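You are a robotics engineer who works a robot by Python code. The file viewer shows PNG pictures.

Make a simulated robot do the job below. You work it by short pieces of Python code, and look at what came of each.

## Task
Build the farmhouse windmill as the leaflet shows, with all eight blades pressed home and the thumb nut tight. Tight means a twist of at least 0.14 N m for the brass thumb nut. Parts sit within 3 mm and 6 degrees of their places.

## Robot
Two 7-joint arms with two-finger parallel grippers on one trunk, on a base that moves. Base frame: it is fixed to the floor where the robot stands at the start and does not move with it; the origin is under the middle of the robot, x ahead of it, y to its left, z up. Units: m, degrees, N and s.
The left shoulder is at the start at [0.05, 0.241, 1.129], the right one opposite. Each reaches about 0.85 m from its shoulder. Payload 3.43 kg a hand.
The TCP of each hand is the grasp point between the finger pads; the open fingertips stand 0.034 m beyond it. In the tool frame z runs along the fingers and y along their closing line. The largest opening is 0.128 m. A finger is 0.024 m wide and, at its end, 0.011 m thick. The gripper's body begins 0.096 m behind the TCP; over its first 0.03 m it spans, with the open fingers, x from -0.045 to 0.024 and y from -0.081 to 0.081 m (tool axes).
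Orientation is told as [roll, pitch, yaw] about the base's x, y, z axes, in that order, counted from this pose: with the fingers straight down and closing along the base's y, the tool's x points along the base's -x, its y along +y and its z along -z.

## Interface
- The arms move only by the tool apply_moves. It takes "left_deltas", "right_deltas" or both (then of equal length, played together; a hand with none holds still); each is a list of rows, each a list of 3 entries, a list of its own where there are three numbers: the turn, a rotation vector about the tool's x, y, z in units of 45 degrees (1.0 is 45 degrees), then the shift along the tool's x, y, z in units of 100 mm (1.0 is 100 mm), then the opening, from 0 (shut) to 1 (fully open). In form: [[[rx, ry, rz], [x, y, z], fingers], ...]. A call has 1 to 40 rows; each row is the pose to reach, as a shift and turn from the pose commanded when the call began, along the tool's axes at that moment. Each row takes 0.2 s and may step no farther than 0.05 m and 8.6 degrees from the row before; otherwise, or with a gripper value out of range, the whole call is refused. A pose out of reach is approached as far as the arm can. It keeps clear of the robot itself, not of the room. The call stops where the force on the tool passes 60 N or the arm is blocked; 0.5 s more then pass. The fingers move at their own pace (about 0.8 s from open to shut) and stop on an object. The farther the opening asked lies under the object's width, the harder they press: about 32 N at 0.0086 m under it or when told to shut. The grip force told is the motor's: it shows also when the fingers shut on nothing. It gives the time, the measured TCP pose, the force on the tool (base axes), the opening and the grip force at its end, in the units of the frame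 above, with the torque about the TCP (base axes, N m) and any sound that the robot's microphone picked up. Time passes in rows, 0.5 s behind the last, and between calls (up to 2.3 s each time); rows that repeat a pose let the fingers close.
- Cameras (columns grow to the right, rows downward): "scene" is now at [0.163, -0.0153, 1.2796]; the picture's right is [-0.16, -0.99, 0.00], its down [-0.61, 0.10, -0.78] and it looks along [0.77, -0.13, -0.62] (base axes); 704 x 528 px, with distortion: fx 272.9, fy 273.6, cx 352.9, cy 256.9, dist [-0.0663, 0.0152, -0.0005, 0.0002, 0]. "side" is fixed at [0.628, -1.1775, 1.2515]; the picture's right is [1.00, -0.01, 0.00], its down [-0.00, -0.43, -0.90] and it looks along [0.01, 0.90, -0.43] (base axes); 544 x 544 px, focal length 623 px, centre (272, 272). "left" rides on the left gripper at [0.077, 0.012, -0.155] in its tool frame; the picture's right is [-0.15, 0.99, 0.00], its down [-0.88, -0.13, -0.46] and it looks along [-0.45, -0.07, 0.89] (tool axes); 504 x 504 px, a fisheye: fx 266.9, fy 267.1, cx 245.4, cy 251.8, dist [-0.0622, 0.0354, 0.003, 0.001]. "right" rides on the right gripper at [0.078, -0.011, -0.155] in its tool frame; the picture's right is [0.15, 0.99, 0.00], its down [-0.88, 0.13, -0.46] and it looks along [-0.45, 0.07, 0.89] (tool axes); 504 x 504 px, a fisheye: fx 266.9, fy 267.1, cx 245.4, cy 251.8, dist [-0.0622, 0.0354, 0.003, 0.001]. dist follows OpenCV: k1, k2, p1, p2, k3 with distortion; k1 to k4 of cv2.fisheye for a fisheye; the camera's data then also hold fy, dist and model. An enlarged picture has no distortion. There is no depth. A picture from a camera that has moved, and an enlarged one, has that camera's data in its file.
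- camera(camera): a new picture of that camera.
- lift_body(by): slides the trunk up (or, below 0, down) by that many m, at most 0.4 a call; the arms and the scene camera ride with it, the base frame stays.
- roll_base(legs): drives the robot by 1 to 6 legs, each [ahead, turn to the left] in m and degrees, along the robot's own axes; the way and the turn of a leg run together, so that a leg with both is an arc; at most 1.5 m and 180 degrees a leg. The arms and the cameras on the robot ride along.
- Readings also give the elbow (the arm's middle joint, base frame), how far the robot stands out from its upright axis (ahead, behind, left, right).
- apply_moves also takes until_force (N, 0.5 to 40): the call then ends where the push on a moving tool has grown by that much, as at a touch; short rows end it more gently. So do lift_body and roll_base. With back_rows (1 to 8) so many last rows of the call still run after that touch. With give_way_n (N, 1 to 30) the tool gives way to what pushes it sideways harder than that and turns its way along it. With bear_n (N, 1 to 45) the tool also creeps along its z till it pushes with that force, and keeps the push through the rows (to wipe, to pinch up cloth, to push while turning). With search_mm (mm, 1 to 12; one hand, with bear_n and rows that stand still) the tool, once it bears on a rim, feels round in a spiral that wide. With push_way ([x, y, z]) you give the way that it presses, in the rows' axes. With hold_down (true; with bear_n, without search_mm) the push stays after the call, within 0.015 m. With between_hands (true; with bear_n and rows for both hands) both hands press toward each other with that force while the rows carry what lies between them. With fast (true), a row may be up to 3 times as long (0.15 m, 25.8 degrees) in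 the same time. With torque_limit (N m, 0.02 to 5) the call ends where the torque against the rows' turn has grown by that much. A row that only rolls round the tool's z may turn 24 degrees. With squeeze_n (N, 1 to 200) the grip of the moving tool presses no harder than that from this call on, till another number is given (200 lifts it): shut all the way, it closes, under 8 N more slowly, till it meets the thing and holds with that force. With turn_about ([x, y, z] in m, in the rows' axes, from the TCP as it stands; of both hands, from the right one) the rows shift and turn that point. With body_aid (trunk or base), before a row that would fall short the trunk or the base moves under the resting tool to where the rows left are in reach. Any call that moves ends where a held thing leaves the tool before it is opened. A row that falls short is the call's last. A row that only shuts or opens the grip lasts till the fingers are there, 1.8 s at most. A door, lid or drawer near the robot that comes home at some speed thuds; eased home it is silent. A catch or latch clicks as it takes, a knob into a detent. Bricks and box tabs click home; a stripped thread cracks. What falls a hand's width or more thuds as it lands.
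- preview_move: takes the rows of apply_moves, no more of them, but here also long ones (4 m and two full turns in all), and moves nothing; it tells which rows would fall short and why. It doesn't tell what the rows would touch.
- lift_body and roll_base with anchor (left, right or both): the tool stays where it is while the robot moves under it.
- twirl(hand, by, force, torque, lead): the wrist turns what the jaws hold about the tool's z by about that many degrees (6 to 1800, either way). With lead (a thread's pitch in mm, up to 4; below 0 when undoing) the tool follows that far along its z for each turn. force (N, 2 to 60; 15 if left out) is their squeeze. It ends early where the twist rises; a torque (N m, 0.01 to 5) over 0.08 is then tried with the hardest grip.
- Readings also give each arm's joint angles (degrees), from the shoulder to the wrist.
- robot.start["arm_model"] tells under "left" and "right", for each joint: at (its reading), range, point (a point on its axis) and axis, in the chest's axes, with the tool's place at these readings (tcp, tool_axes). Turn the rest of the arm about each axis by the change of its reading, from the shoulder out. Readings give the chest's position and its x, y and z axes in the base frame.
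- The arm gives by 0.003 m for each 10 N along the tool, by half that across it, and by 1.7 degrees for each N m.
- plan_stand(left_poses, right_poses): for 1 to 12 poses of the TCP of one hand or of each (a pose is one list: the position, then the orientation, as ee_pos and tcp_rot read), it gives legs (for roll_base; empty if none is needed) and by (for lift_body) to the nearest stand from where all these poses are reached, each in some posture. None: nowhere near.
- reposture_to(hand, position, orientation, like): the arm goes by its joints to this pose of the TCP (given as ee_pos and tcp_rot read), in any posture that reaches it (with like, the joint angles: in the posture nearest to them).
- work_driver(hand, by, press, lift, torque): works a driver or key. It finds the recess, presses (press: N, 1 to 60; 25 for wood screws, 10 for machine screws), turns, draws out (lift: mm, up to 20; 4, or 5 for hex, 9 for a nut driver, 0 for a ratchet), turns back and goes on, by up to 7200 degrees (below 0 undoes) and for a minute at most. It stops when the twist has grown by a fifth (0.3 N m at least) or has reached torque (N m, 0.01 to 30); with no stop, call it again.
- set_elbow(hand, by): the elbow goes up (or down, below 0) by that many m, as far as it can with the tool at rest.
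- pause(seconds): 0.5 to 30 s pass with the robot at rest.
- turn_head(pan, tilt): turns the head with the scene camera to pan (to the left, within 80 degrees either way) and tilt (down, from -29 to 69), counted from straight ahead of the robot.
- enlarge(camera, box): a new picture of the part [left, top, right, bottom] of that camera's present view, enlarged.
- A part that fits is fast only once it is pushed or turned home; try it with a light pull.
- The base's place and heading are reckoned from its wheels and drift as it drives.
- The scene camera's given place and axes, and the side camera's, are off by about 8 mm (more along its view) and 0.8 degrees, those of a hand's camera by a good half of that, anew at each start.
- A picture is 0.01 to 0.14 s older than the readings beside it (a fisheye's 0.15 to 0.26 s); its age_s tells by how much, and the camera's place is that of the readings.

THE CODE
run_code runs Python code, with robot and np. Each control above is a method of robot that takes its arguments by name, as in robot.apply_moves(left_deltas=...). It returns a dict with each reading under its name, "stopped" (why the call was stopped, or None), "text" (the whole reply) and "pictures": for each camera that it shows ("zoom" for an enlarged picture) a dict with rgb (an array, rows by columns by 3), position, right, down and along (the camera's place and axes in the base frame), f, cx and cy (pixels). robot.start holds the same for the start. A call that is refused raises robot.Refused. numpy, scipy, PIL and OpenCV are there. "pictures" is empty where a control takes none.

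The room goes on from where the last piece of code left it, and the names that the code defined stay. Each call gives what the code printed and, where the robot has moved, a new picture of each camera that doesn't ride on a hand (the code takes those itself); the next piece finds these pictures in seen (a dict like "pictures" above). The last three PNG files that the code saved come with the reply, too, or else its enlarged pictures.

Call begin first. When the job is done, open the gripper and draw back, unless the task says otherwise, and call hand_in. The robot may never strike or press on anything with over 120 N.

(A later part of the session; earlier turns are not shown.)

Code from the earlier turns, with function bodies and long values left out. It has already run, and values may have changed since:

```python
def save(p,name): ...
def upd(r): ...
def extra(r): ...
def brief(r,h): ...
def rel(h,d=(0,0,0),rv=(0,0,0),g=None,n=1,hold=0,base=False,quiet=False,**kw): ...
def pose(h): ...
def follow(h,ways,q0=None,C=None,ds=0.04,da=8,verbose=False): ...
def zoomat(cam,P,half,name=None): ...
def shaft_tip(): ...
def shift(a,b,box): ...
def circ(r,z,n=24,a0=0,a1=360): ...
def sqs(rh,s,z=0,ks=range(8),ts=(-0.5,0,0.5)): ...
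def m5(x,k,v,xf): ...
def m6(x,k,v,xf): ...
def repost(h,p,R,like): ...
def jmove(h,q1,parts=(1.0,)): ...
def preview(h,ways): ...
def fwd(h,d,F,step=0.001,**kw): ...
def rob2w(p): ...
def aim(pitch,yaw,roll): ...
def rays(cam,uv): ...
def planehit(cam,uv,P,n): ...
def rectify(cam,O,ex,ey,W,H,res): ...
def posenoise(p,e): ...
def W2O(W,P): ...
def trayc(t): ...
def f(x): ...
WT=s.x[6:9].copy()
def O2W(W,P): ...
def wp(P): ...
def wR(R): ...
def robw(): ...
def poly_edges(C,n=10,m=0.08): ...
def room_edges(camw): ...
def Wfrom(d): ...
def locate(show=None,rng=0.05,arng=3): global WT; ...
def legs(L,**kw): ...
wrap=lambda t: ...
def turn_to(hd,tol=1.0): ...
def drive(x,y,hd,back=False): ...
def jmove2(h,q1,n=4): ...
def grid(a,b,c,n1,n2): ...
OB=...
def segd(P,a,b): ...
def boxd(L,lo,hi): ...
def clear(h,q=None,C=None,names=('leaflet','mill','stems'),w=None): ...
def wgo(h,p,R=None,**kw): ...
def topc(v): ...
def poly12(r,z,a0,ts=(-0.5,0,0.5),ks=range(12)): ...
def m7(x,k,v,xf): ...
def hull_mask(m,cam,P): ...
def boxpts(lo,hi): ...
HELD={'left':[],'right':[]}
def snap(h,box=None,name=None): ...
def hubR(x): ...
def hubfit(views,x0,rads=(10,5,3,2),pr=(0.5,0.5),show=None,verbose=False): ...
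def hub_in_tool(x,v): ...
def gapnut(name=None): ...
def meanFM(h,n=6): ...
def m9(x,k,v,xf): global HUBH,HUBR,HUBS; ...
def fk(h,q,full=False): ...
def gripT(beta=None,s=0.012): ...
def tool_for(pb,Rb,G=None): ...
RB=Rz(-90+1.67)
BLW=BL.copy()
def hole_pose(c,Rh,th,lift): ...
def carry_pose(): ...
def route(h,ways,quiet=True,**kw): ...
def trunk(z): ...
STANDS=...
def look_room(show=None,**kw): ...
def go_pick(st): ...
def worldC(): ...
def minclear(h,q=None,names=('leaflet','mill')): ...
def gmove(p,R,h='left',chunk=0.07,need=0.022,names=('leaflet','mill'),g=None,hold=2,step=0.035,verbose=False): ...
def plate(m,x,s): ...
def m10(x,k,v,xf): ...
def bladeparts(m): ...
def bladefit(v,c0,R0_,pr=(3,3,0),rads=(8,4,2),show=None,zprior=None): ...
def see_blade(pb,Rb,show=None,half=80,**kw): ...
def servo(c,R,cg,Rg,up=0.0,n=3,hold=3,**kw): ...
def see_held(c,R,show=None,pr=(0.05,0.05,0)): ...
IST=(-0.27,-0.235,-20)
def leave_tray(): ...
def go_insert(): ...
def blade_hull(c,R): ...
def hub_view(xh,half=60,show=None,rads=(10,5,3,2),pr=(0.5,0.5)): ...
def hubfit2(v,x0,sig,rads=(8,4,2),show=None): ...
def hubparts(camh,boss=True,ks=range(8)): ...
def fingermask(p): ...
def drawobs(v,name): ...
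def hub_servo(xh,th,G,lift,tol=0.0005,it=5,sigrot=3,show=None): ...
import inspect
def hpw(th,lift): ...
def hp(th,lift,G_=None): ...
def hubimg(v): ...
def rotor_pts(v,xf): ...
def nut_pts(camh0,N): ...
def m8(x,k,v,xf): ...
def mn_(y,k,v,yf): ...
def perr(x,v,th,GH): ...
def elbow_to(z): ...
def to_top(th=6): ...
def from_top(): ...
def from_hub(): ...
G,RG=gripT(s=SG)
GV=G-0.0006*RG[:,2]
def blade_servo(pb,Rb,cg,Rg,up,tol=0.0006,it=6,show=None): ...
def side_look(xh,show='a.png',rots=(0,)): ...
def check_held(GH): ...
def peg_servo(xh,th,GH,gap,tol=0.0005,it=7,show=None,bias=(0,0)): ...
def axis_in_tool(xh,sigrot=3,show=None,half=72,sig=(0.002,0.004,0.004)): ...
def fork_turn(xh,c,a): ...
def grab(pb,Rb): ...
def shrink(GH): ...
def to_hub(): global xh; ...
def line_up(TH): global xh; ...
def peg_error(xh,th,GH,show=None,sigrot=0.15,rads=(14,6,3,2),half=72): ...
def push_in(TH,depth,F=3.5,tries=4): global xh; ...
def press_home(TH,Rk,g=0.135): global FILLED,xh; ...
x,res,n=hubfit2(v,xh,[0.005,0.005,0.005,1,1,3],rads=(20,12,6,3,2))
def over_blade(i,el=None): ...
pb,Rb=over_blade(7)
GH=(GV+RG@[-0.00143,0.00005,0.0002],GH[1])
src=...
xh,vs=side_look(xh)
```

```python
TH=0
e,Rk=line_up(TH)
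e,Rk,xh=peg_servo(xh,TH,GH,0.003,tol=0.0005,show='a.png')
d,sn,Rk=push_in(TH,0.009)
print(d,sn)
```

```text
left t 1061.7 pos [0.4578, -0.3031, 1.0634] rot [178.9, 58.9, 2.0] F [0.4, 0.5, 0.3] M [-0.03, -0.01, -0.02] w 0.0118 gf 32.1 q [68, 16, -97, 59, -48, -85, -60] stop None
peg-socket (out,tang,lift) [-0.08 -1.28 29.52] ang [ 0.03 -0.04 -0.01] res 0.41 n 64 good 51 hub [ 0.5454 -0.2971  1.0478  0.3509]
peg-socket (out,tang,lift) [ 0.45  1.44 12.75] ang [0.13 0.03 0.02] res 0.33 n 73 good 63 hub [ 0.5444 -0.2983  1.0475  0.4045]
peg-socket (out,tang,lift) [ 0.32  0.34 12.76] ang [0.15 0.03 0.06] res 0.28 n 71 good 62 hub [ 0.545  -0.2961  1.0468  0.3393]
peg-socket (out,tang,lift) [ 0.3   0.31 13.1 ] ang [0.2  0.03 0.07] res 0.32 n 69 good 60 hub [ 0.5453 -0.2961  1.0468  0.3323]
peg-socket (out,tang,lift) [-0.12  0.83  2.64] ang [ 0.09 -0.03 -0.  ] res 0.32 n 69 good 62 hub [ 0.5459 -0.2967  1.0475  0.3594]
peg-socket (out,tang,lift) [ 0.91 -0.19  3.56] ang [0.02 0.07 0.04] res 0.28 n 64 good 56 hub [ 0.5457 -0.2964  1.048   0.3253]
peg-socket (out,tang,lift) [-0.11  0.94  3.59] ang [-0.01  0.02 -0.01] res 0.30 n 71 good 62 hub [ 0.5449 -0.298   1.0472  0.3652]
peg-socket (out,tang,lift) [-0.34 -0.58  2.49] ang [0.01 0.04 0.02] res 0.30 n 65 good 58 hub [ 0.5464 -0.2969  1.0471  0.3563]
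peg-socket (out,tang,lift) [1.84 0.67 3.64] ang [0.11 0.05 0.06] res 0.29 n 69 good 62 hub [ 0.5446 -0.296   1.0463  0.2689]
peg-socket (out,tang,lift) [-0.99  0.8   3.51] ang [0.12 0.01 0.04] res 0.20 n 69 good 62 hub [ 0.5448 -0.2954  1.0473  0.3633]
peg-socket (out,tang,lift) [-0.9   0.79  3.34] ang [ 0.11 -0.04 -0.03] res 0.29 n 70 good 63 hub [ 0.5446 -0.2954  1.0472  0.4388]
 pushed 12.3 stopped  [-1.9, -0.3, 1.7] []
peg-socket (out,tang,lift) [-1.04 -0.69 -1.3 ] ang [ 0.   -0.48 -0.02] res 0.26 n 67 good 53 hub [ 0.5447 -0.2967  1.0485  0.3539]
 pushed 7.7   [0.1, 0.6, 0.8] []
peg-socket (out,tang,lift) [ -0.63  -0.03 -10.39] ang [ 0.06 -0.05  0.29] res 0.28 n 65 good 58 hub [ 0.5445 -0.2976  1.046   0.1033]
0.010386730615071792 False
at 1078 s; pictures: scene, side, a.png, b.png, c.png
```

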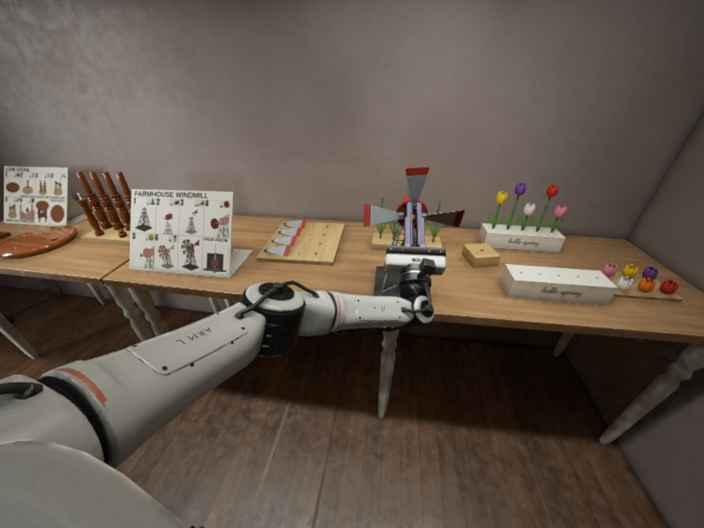

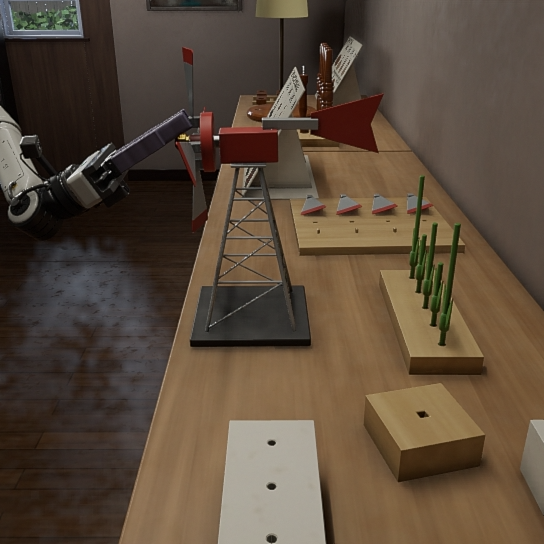

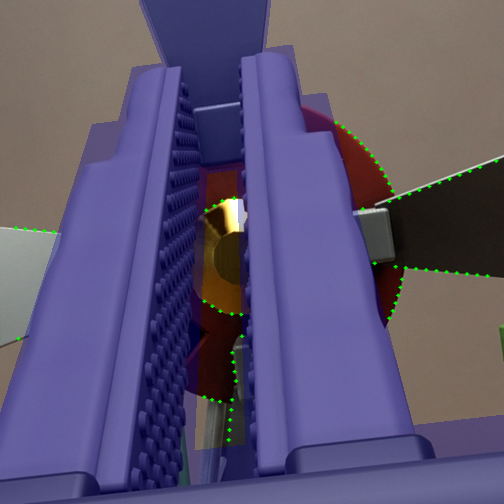

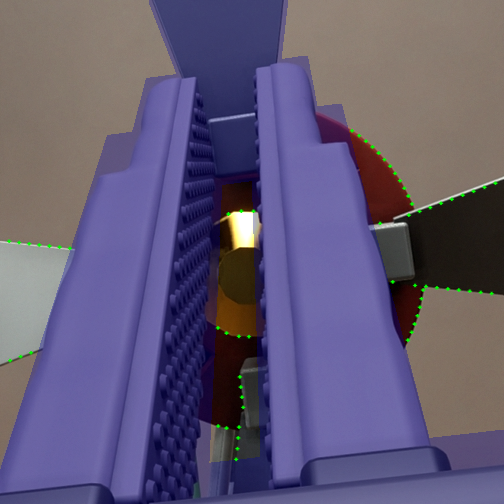

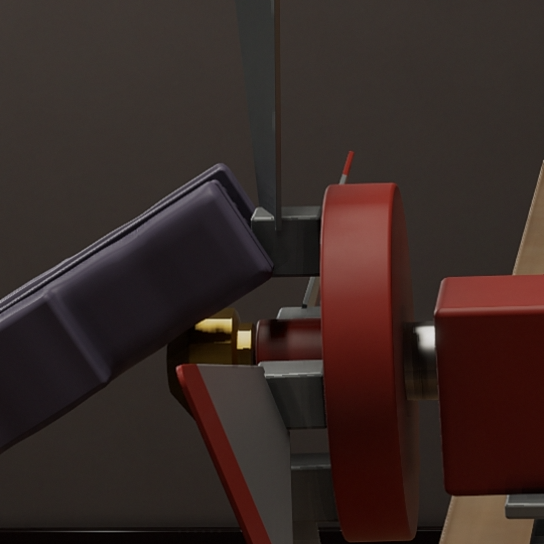

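```python
d,sn,Rk=push_in(TH,0.0145,tries=2)
print(d,sn)
```

```text
peg-socket (out,tang,lift) [ -0.63   0.03 -10.55] ang [ 0.08 -0.06  0.31] res 0.24 n 63 good 56 hub [ 0.5443 -0.2977  1.046   0.0801]
 pushed 3.9 stopped SNAP [-2.6, 0.0, 0.7] ['heard: snap']
peg-socket (out,tang,lift) [ -0.44  -0.09 -11.78] ang [ 0.04 -0.11  0.16] res 0.17 n 65 good 59 hub [ 0.5454 -0.2976  1.047   0.1186]
0.011777360518940395 True
at 1080 s; pictures: scene, side, b.png, c.png
```

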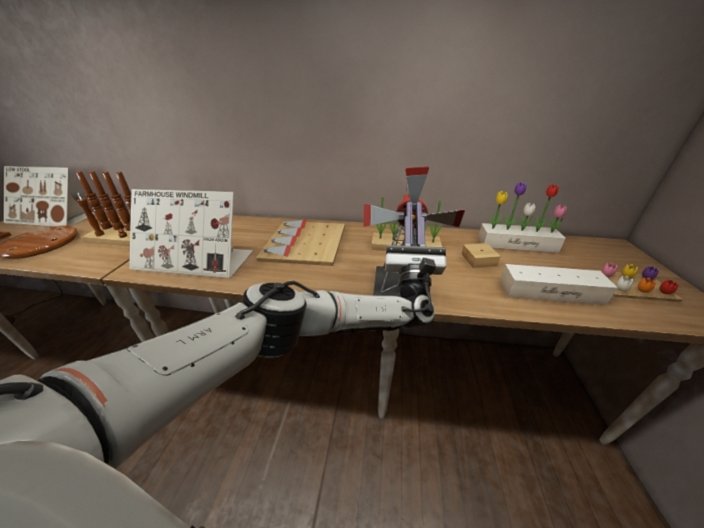

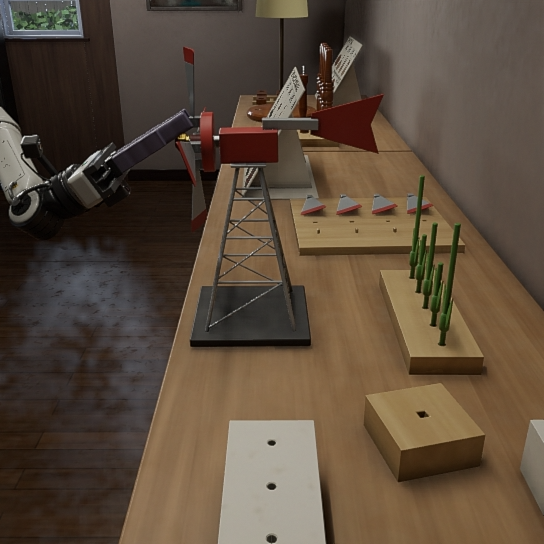

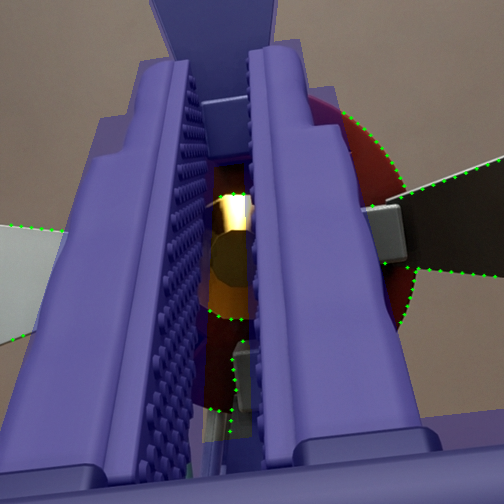

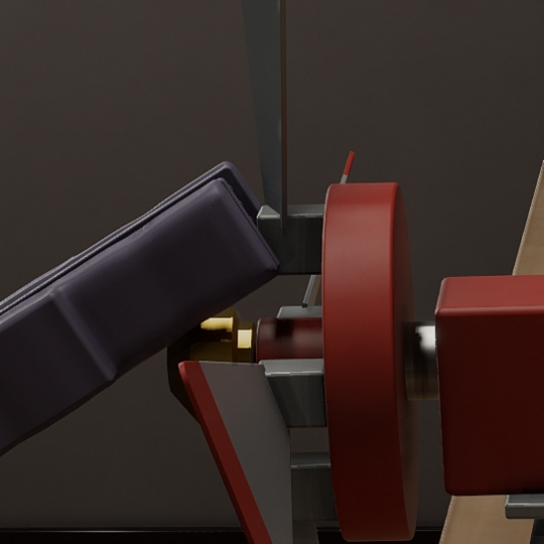

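```python
HELD['left']=[]; FILLED=[0,90,180,270]
r=rel('left',g=0.14,hold=3,quiet=True)
r=rel('left',Rk[:,0]*0.001,n=2,hold=2,quiet=True)
xh,c,R=axis_in_tool(xh); C0=c.copy(); AX=R[:,2].copy()
xh,c,R=fork_turn(xh,c,25)
xh,c,R=fork_turn(xh,c,45-xh[5])
r=rel('left',g=0.22,hold=2,quiet=True)
r=rel('left',AX*0.02,n=4,hold=1,quiet=True)
r=rel('left',AX*0.055,g=0.7,n=3,hold=3)
xh,c,R=axis_in_tool(xh,show='a.png',sig=(0.005,0.005,0.005))
v=zoomat('side',[0.525,-0.30,1.045],45,'c.png')
```

```text
hub in tool [-38.7   0.5  30.6] rot 0.4 res 0.40 good 48/85
left t 1086.3 pos [0.5008, -0.2905, 1.0622] rot [137.4, 50.6, -32.6] F [-0.6, 0.6, -0.3] M [0.02, -0.01, 0.01] w 0.0178 gf 0.1 q [67, 0, -88, 29, -47, -80, -33] stop None
hub in tool [-37.6   1.   29.5] rot 23.8 res 0.41 good 53/90
left t 1089.0 pos [0.4971, -0.2876, 1.0583] rot [116.0, 35.8, -48.4] F [0.1, -0.2, -0.3] M [0.02, 0.02, -0.01] w 0.0178 gf 0.1 q [68, -7, -81, 20, -44, -81, -17] stop None
hub in tool [-37.5  -1.6  31.6] rot 40.4 res 0.35 good 45/86
left t 1092.8 pos [0.4244, -0.2918, 1.0573] rot [116.0, 35.7, -48.1] F [0.3, -0.3, -0.2] M [-0.04, 0.01, -0.02] w 0.0894 gf 0.2 q [63, 6, -81, 56, -45, -99, -31] stop None
hub in tool [-76.8  -0.5  97.1] rot 37.2 res 0.30 good 198/326
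at 1093 s; pictures: scene, side, a.png, c.png
```

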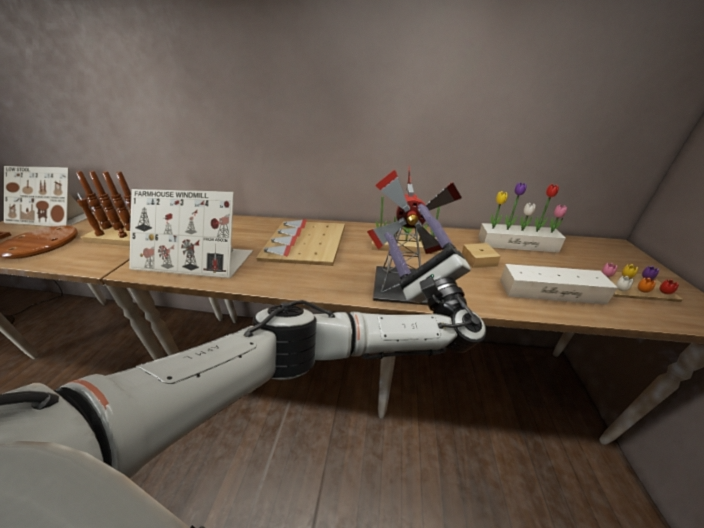

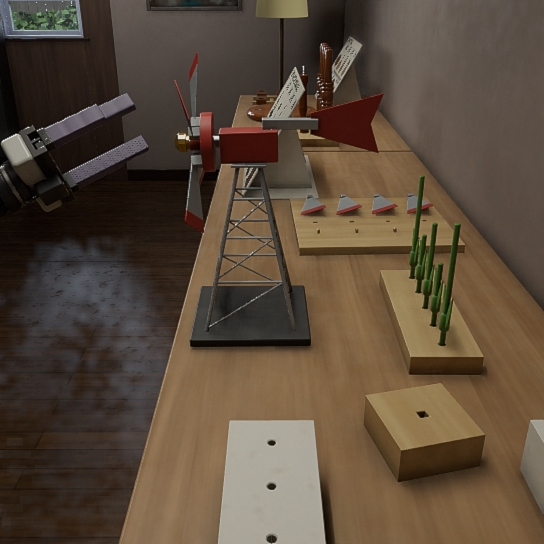

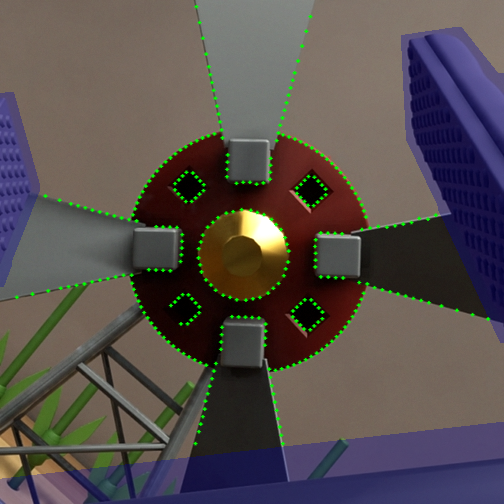

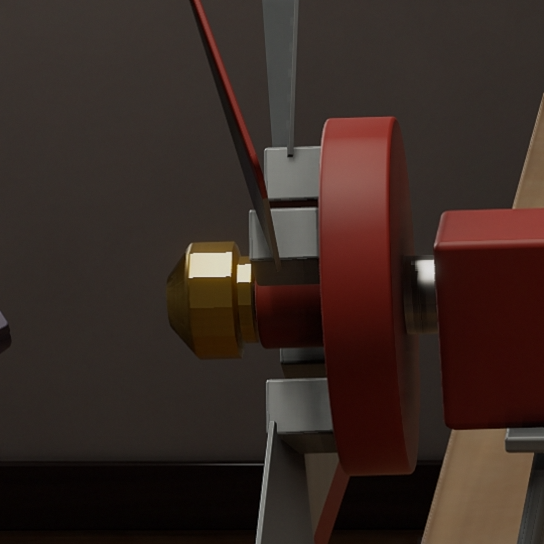

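```python
xh[5]-=45; FILLED=[45,135,225,315]; ROT=xh[5]
route('left',[hp(t,0.08) for t in (60,)],step=0.035,g=0.1); elbow_to(1.12)
route('left',[hp(t,0.08) for t in (90,120)],step=0.035); elbow_to(1.21)
route('left',[hp(t,0.08) for t in (150,180)],step=0.035)
from_hub()
go_pick(STANDS[3])
pb,Rb=wp(np.r_[BLW[3][:2]-0.001,0.7945]),wR(RB); pt,Rt=tool_for(pb,Rb,(G,RG))
for o in follow('left',[(pt+[0,-0.06,0.22],Rt),(pt+[0,0,0.04],Rt),(pt,Rt)]): print(o,clear('left',o[2],worldC(),('leaflet','mill')))
print(OB['leaflet'].min(0),OB['leaflet'].max(0))
```

```text
left t 1093.7 pos [0.4216, -0.2911, 1.0506] rot [107.1, 24.9, -53.1] F [-0.1, -0.4, -0.5] M [0.0, -0.04, 0.0] w 0.0125 gf 0.0 q [63, 3, -78, 55, -42, -101, -21] stop None
left t 1097.7 pos [0.4239, -0.2892, 1.0339] rot [75.0, -26.6, -54.1] F [-0.1, -0.4, 0.8] M [-0.01, 0.0, 0.0] w 0.0125 gf 0.0 q [78, 8, -88, 65, 4, -104, 36] stop None
left t 1101.9 pos [0.424, -0.3024, 1.0299] rot [-0.3, -61.4, 3.3] F [-0.9, 0.3, -0.4] M [0.0, -0.04, 0.0] w 0.0125 gf 0.2 q [96, 25, -104, 88, 33, -80, 97] stop None
left t 1106.8 pos [0.1914, -0.0367, 1.0949] rot [-0.3, 29.8, 87.9] F [1.0, -0.2, -0.4] M [0.01, 0.04, -0.01] w 0.0125 gf 0.1 q [103, 88, -79, 107, 121, -92, 134] stop None
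trunk 1.2279 None []
drove to [ 2.9000e-02  2.8900e-01 -2.9623e+01]
locate score 0.049 res 0.60 n 111/112 shift [-0.0252 -0.0009 -0.8633] robot [  0.049   0.279 -28.76 ] OK
drove to [  0.246   0.155 -29.86 ]
locate score 0.047 res 0.48 n 108/112 shift [-0.002   0.0005 -0.1019] robot [  0.247   0.154 -29.758] OK
(np.float64(25.8), np.float64(0.0), array([ 90,  54, -85,  56, 112, -78, 122]), array([0.67, 0.45, 1.23])) {'leaflet': ('upper', 0.135), 'mill': ('upper', 0.459)}
(np.float64(40.7), np.float64(0.0), array([ 68,  53, -83,  45, 119, -64, 101]), array([0.66, 0.46, 1.16])) {'leaflet': ('fore', 0.056), 'mill': ('upper', 0.459)}
(np.float64(35.1), np.float64(0.0), array([ 64,  49, -82,  37, 121, -63,  96]), array([0.66, 0.44, 1.13])) {'leaflet': ('fore', 0.034), 'mill': ('upper', 0.459)}
[0.56717379 0.3        0.763     ] [0.765      0.72418926 1.02590072]
at 1127 s; pictures: scene, side, z1.png
```

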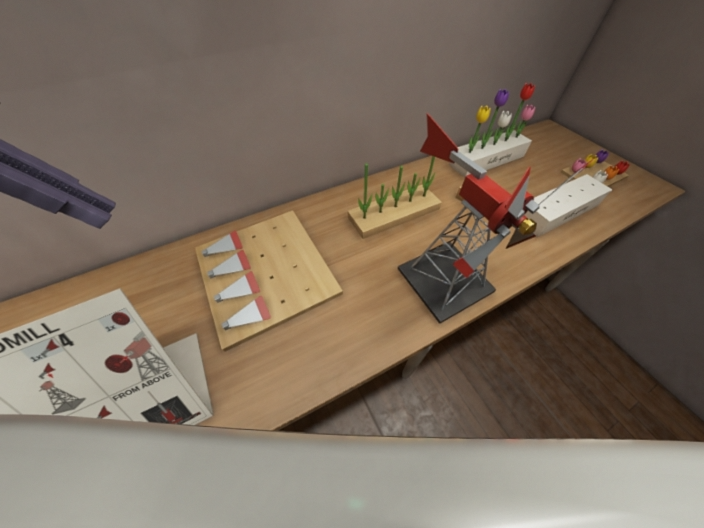

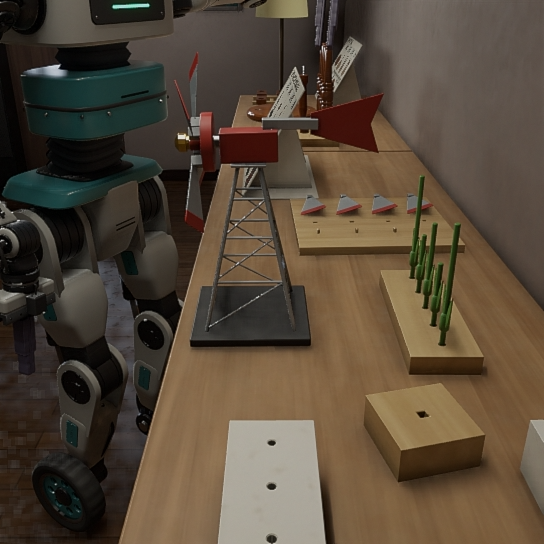

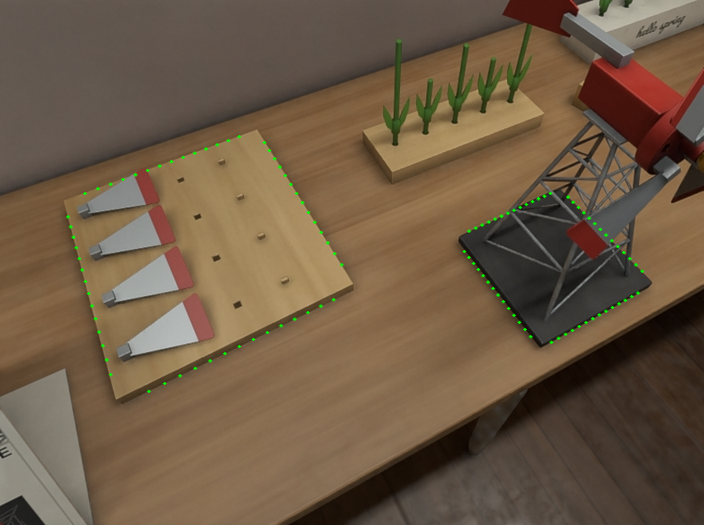

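```python
pb,Rb=over_blade(3)
v=snap('left',name='a.png')
v=zoomat('side',[0.78,0.4,1.02],100,'b.png')
```

```text
(np.float64(25.8), np.float64(0.0), array([ 90,  54, -85,  56, 112, -78, 122]), array([0.67, 0.45, 1.23])) (0.135, 'leaflet', 'upper')
(np.float64(40.7), np.float64(0.0), array([ 68,  53, -83,  45, 119, -64, 101]), array([0.66, 0.46, 1.16])) (0.056, 'leaflet', 'fore')
(np.float64(35.1), np.float64(0.0), array([ 64,  49, -82,  37, 121, -63,  96]), array([0.66, 0.44, 1.13])) (0.034, 'leaflet', 'fore')
at [0.9437 0.1974 1.0457] q [87, 53, -81, 56, 110, -78, 122] clear (0.132, 'leaflet', 'upper')
at [0.9418 0.2592 0.8645] q [66, 53, -79, 44, 117, -64, 101] clear (0.056, 'leaflet', 'fore')
at the grip (0.035, 'leaflet', 'fore')
at 1134 s; pictures: scene, side, a.png, b.png
```

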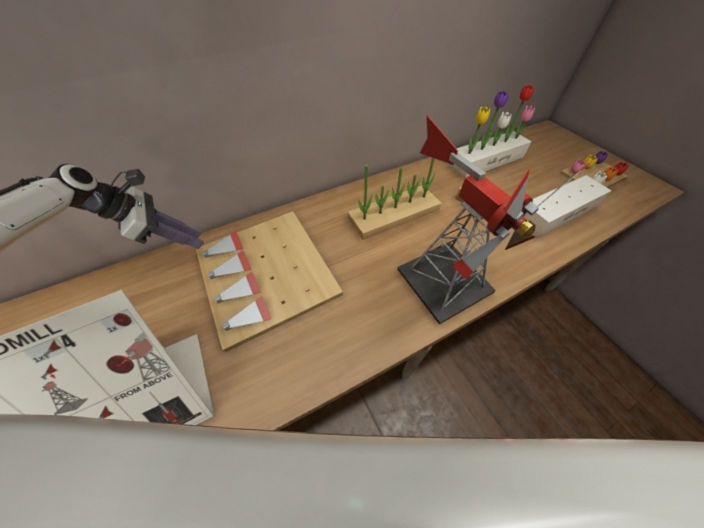

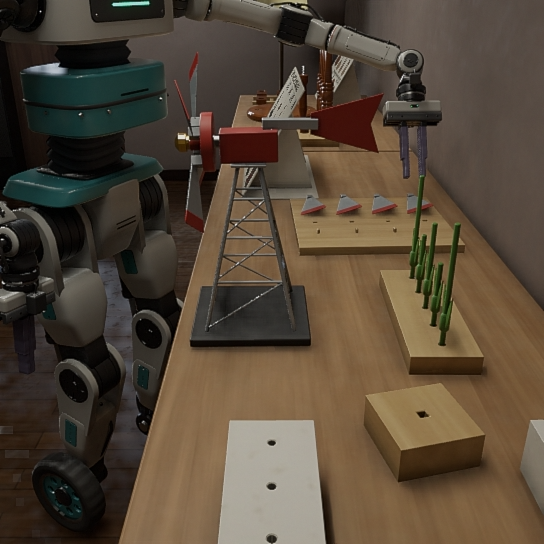

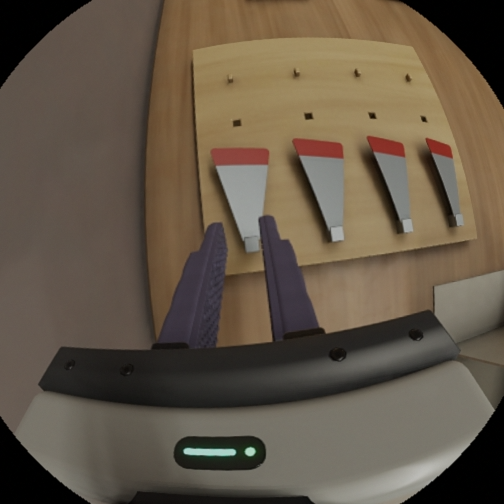

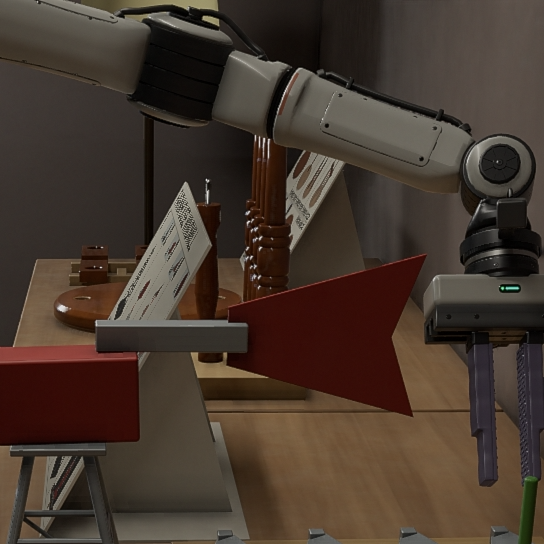

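```python
GH=shrink(grab(pb,Rb))
```

```text
err [ -0.52  -4.16 -30.92] ang 1.09 res 0.08 n 85
 err [-0.58 -1.87  0.62] ang 0.95 res 0.39 n 87
 err [ 1.    0.58 -1.42] ang 0.53 res 0.09 n 90
 err [ 0.65 -0.2  -0.27] ang 0.39 res 0.10 n 90
F [-0.7, -0.1, -0.2] (0.038, 'leaflet', 'fore')
 err [  0.62  -0.14 -10.3 ] ang 0.52 res 0.10 n 90
 err [ 0.45 -0.48 -1.54] ang 0.34 res 0.05 n 90
 err [ 0.61 -0.49 -0.2 ] ang 0.29 res 0.09 n 90
 err [0.56 0.61 0.4 ] ang 0.40 res 0.07 n 90
 err [ 0.79  0.6  -0.66] ang 0.33 res 0.05 n 90
 err [-0.19 -0.34  0.67] ang 0.27 res 0.08 n 90
 err [-0.2  -0.54  0.49] ang 0.31 res 0.08 n 90
 err [ 1.25 -0.36 -1.15] ang 0.26 res 0.09 n 90
F [-0.6, 0.4, 0.2] (0.032, 'leaflet', 'fore')
Traceback (most recent call last):
  File "code163", line 1, in <module>
    GH=shrink(grab(pb,Rb))
              ~~~~^^^^^^^
RuntimeError: not settled
at 1147 s; pictures: scene, side, b.png
```

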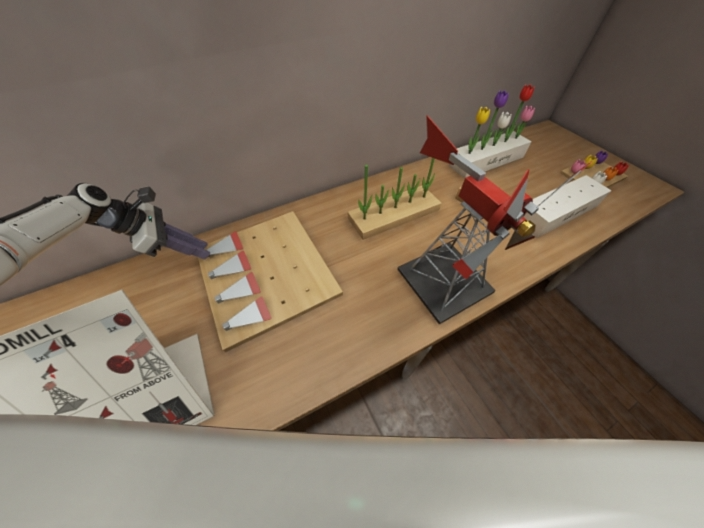

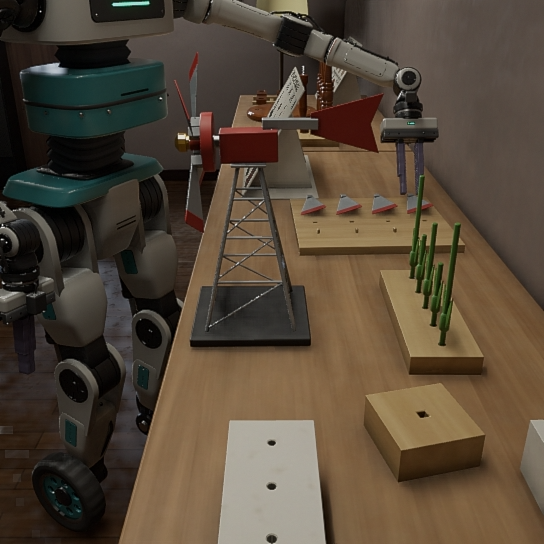

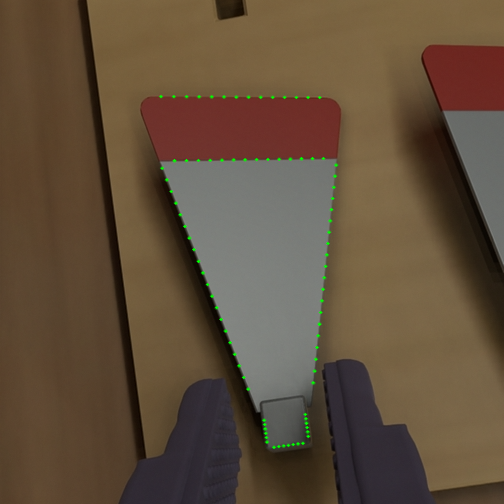

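```python
def grab(pb,Rb,first=True):
    if first: c,R,pb=blade_servo(pb,Rb,GV,RG,0.010,tol=0.0015,it=4)
    c,R,pb=blade_servo(pb,Rb,GV,RG,0.0,tol=0.0008,it=12,show='b.png')
    e0=RG.T@(c-GV)
    if np.linalg.norm(e0)>0.0011: raise RuntimeError('not settled')
    r=rel('left',g=0,hold=4)
    if not 0.011<r['left_gripper_width']<0.0128: raise RuntimeError('grip')
    c1,R1,v=see_held(c,R)
    r=rel('left',R[:,2]*0.008,n=6,hold=1,until_force=8,quiet=True)
    if r['stopped'] or extra(r): brief(r,'left'); raise RuntimeError('lift')
    r=rel('left',R[:,2]*0.025,n=6,hold=2)
    ch,Rh,v=see_held(c,R,show='a.png'); e1=RG.T@(c1-GV); e2=RG.T@(ch-GV)
    z=(e0[2]+e1[2]-0.0003)/2; e=np.array([(e1[0]+e2[0]+0.35*(e1[2]+e2[2]-2*z))/2,(e1[1]+e2[1])/2,z]); print('GH offset',np.round(e*1000,2))
    GH=(GV+RG@e,Rh); HELD['left']=blade_hull(*GH); return GH
p,R_=pose('left'); pb=p+R_@(GV+RG@[0.00125,-0.0004,-0.001])
GH=shrink(grab(pb,Rb,first=False))
```

```text
err [ 1.31 -0.38 -1.17] ang 0.26 res 0.06 n 90
 err [-0.53  0.31  0.07] ang 0.16 res 0.05 n 90
F [-0.4, -0.5, -0.4] (0.031, 'leaflet', 'fore')
left t 1149.7 pos [0.9372, 0.2582, 0.8243] rot [-0.6, 29.7, 91.7] F [-0.5, 1.3, 0.1] M [0.01, 0.01, 0.01] w 0.0118 gf 31.5 q [62, 50, -78, 40, 117, -62, 97] stop None
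held [-5.630e+00  2.000e-02  3.224e+01] vs plan [-1.16 -0.02  0.36] [ 1.04 -1.11  0.13] res 0.25 n 70
left t 1153.0 pos [0.937, 0.2573, 0.8574] rot [-0.3, 29.8, 91.9] F [0.1, -1.0, -0.2] M [0.01, 0.0, -0.01] w 0.0118 gf 32.5 q [66, 54, -81, 46, 118, -63, 101] stop None
held [-5.66 -0.15 33.28] vs plan [-0.66  0.15 -0.56] [ 0.73 -1.07  0.02] res 0.20 n 70
GH offset [-0.96  0.07  0.06]
at 1153 s; pictures: scene, side, b.png, a.png
```

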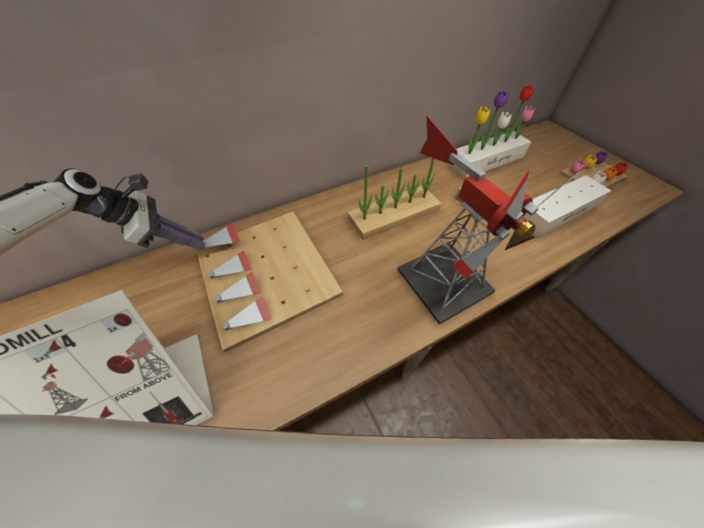

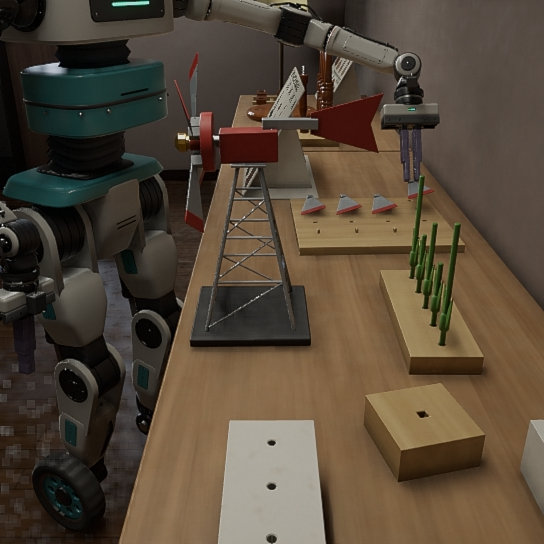

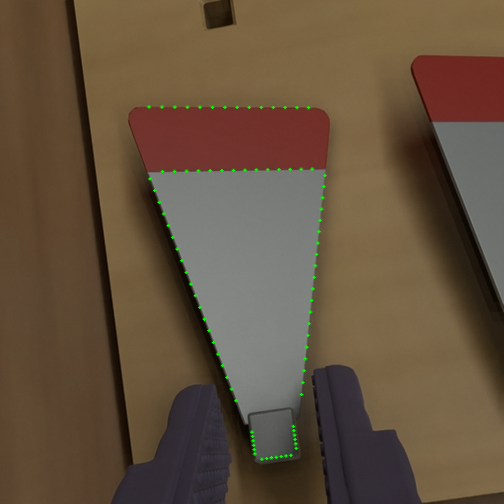

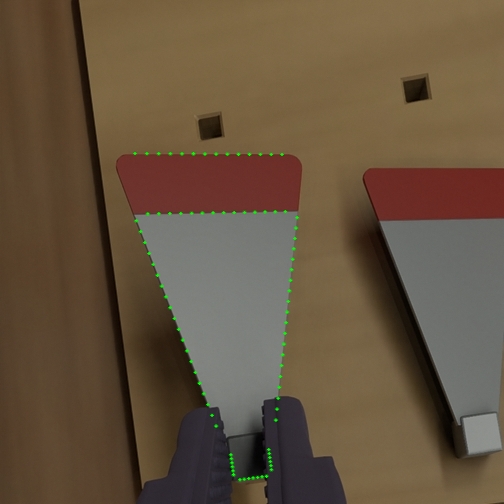

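```python
def go_insert():
    X,Y,H=robw()
    a=np.degrees(np.arctan2(Y-IST[1],X-IST[0]))
    if a>20 and X>0.12: legs([[-(X-0.03)/np.cos(np.radians(H)),0]])
    drive(*IST,back=True); trunk(1.18); look_room()
    X,Y,H=robw(); d=(IST[0]-X)/np.cos(np.radians(H))
    if abs(d)>0.012: legs([[float(d),0]]); look_room()
to_hub()
xh,vs=side_look(xh,rots=(0,-8,8))
print('yaw',xh[3]-WT[2])
```

```text
at [0.9387 0.2292 1.0578] q [87, 57, -79, 58, 109, -81, 120] clear (0.135, 'leaflet', 'upper')
at [0.9381 0.229  1.1576] q [99, 54, -79, 52, 108, -92, 123] clear (0.175, 'leaflet', 'upper')
at [0.7264 0.2863 1.1591] q [98, 87, -74, 106, 121, -93, 132] clear (0.104, 'leaflet', 'fing')
drove to [ -0.264  -0.235 -20.158]
trunk 1.1799 None []
locate score 0.047 res 0.62 n 112/112 shift [ 0.0222 -0.0025  0.3677] robot [ -0.287  -0.226 -20.526] OK
locate score 0.047 res 0.67 n 112/112 shift [-0.0005  0.0001  0.0067] robot [ -0.269  -0.23  -20.833] OK
left t 1184.6 pos [0.4124, -0.302, 1.0287] rot [0.8, -61.0, 1.9] F [-0.4, 0.4, -0.2] M [-0.01, 0.02, -0.05] w 0.0118 gf 32.1 q [94, 26, -102, 93, 31, -84, 98] stop None
hub [ 0.5396 -0.2965  1.0474  1.4936 -0.8581 -7.6004] res 0.37 n 297 good 179
hub [ 0.5396 -0.2965  1.0474  1.4936 -0.8581 -7.6004] res 0.37 n 297 good 179
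hub [ 0.5396 -0.2965  1.0474  1.4936 -0.8581 -7.6004] res 0.37 n 297 good 179
yaw 0.26099800374632554
at 1186 s; pictures: scene, side, a.png
```

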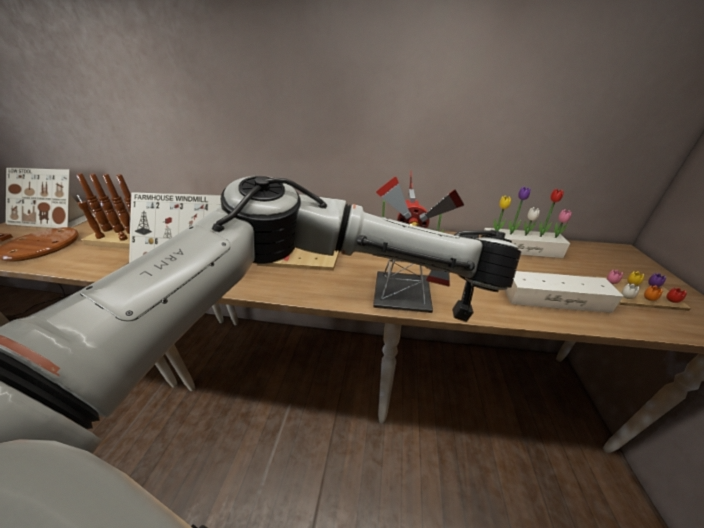

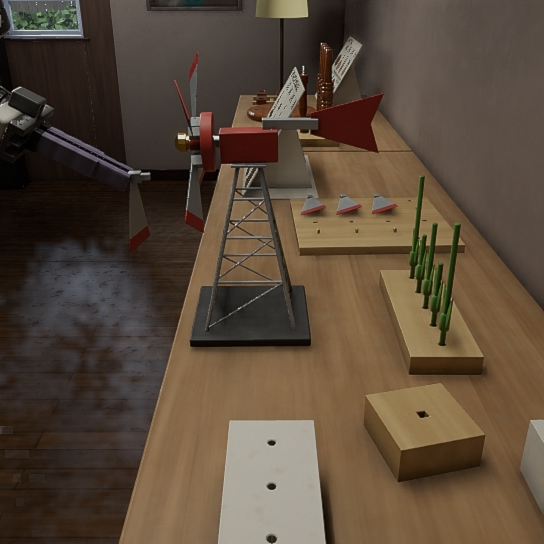

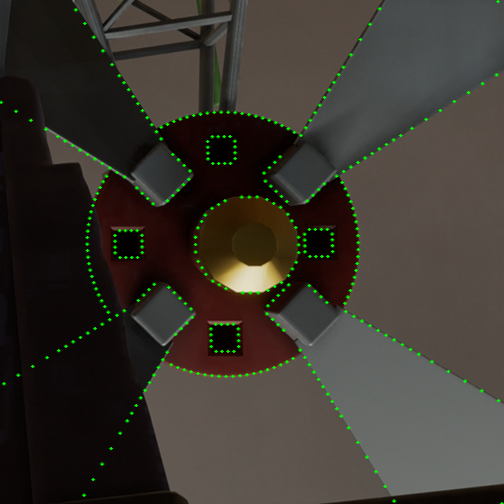

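```python
TH=180
e,Rk=line_up(TH)
e,Rk,xh=peg_servo(xh,TH,GH,0.003,tol=0.0006,it=9,show='a.png')
d,sn,Rk=push_in(TH,0.008)
print(d,sn)
```

```text
left t 1189.1 pos [0.4502, -0.2973, 1.0284] rot [14.9, -60.4, -11.3] F [0.1, -0.2, 0.3] M [0.0, 0.03, 0.01] w 0.0118 gf 31.9 q [99, 22, -110, 83, 37, -77, 93] stop None
peg-socket (out,tang,lift) [-1.2  -2.73 29.5 ] ang [0.85 0.07 0.46] res 0.17 n 86 good 83 hub [ 0.5384 -0.2987  1.0448 -7.7795]
peg-socket (out,tang,lift) [ 0.23  1.07 12.73] ang [-0.13 -0.2  -0.08] res 0.18 n 93 good 88 hub [ 0.5373 -0.2978  1.0462 -7.7672]
peg-socket (out,tang,lift) [ 1.39  0.89 11.32] ang [-0.1  -0.25 -0.09] res 0.18 n 93 good 90 hub [ 0.5383 -0.2993  1.0469 -7.8338]
peg-socket (out,tang,lift) [ 0.5   0.65 11.15] ang [-0.29 -0.23 -0.1 ] res 0.18 n 88 good 85 hub [ 0.5388 -0.2993  1.0475 -7.7312]
peg-socket (out,tang,lift) [ 0.47  0.67 12.27] ang [-0.16 -0.23 -0.09] res 0.18 n 90 good 85 hub [ 0.5387 -0.2972  1.0463 -7.7731]
peg-socket (out,tang,lift) [-0.62 -0.61 12.56] ang [ 0.03 -0.27 -0.11] res 0.18 n 90 good 84 hub [ 0.5377 -0.2981  1.0469 -7.6689]
peg-socket (out,tang,lift) [-0.05  0.89 11.54] ang [-0.35 -0.22  0.07] res 0.30 n 91 good 75 hub [ 0.5383 -0.2984  1.0464 -7.8888]
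peg-socket (out,tang,lift) [ 0.07  0.86 12.18] ang [-0.11 -0.22 -0.02] res 0.24 n 93 good 81 hub [ 0.5389 -0.2984  1.0465 -7.795 ]
peg-socket (out,tang,lift) [-0.53  0.26  2.22] ang [-0.52 -0.26  0.21] res 0.44 n 88 good 75 hub [ 0.5368 -0.2982  1.0454 -7.9561]
peg-socket (out,tang,lift) [-0.46  0.33  2.08] ang [-0.51 -0.26  0.22] res 0.44 n 89 good 76 hub [ 0.5367 -0.2981  1.0455 -7.9643]
 pushed 10.1   [-2.2, -2.1, 0.1] []
peg-socket (out,tang,lift) [-0.47  0.32 -6.11] ang [-0.05 -0.24  0.81] res 0.43 n 91 good 80 hub [ 0.5383 -0.2985  1.0459 -8.6691]
 pushed 1.9   [-4.7, -0.2, -0.5] []
peg-socket (out,tang,lift) [-0.13  0.07 -6.04] ang [-0.36 -0.35  0.56] res 0.21 n 88 good 76 hub [ 0.5387 -0.2982  1.0464 -8.4421]
stuck
0.006041311231516355 False
at 1203 s; pictures: scene, side, a.png, b.png, c.png
```

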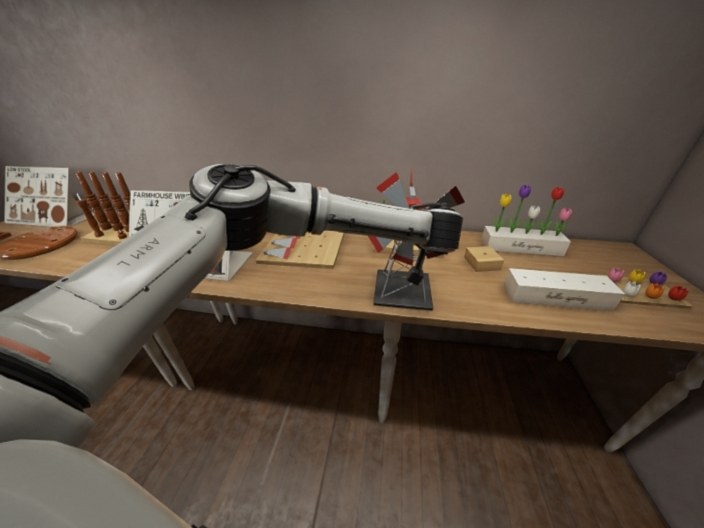

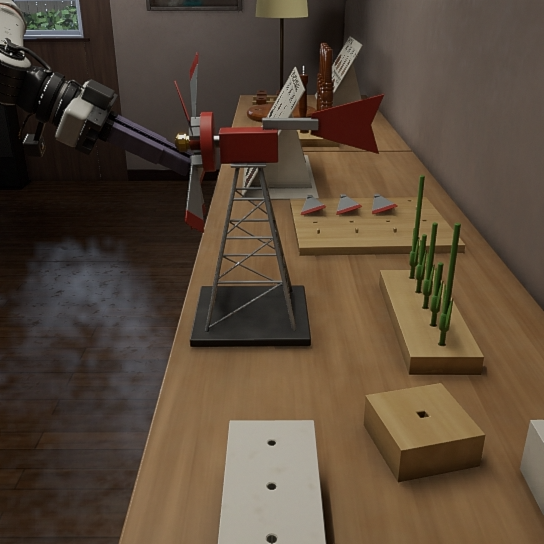

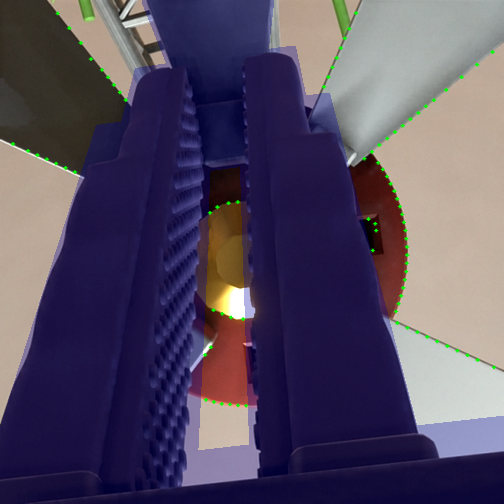

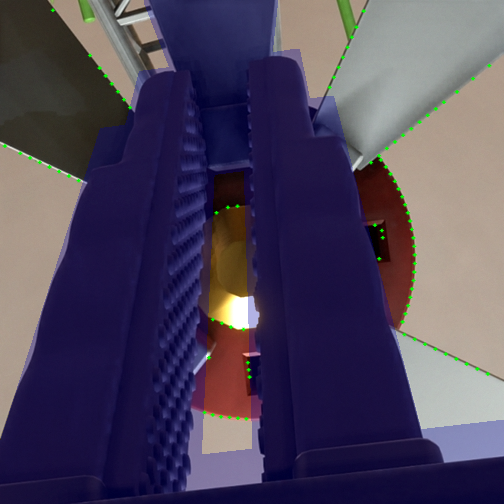

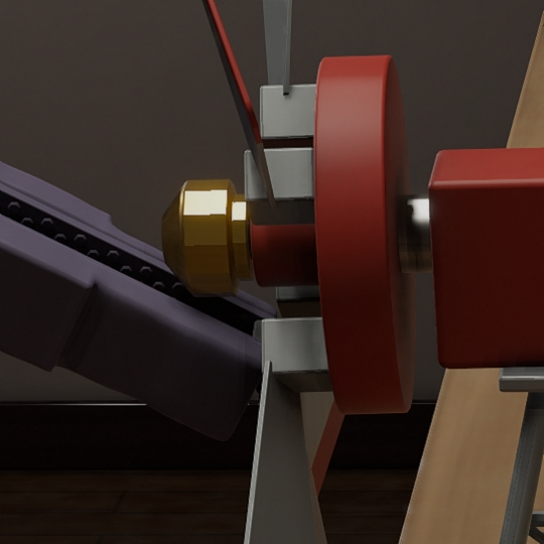

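```python
def press_home(TH,Rk,g=0.125,back=0.0115):
    Z=[0.525,-0.30,1.06 if TH==0 else 1.03]
    r=rel('left',g=g,hold=3,quiet=True); HELD['left']=[]
    r=rel('left',Rk[:,2]*back,n=8,hold=1,quiet=True)
    if r['stopped'] or extra(r): brief(r,'left')
    v1=zoomat('side',Z,45); v2=snap('left',[165,100,325,260+60])
    r=rel('left',Rk[:,0]*0.006,g=0,n=3,hold=2,quiet=True)
    if r['stopped'] or extra(r): brief(r,'left')
    r=rel('left',-Rk[:,2]*(back+0.004),n=30,hold=1,until_force=3.5); sn='snap' in r['text']
    v3=zoomat('side',Z,45); save(v1,'a.png'); save(v2,'b.png'); save(v3,'c.png')
    return sn
sn=press_home(TH,Rk); print(sn)
```

```text
left t 1210.7 pos [0.4801, -0.2984, 1.0219] rot [15.9, -60.1, -11.1] F [0.2, 0.0, -0.5] M [0.0, 0.01, 0.0] w 0.0 gf 24.7 q [98, 19, -110, 74, 38, -73, 89] stop stopped in row 9 (left hand): the force on the tool changed by as much as was asked; the commanded pose now lies on the row's line, as far along as the tool got stopped in row 9 (left hand): the force on the tool changed by as much as was asked; the commanded pose now lies on the row's line, as far along as the tool got
False
at 1211 s; pictures: scene, side, a.png, b.png, c.png
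```

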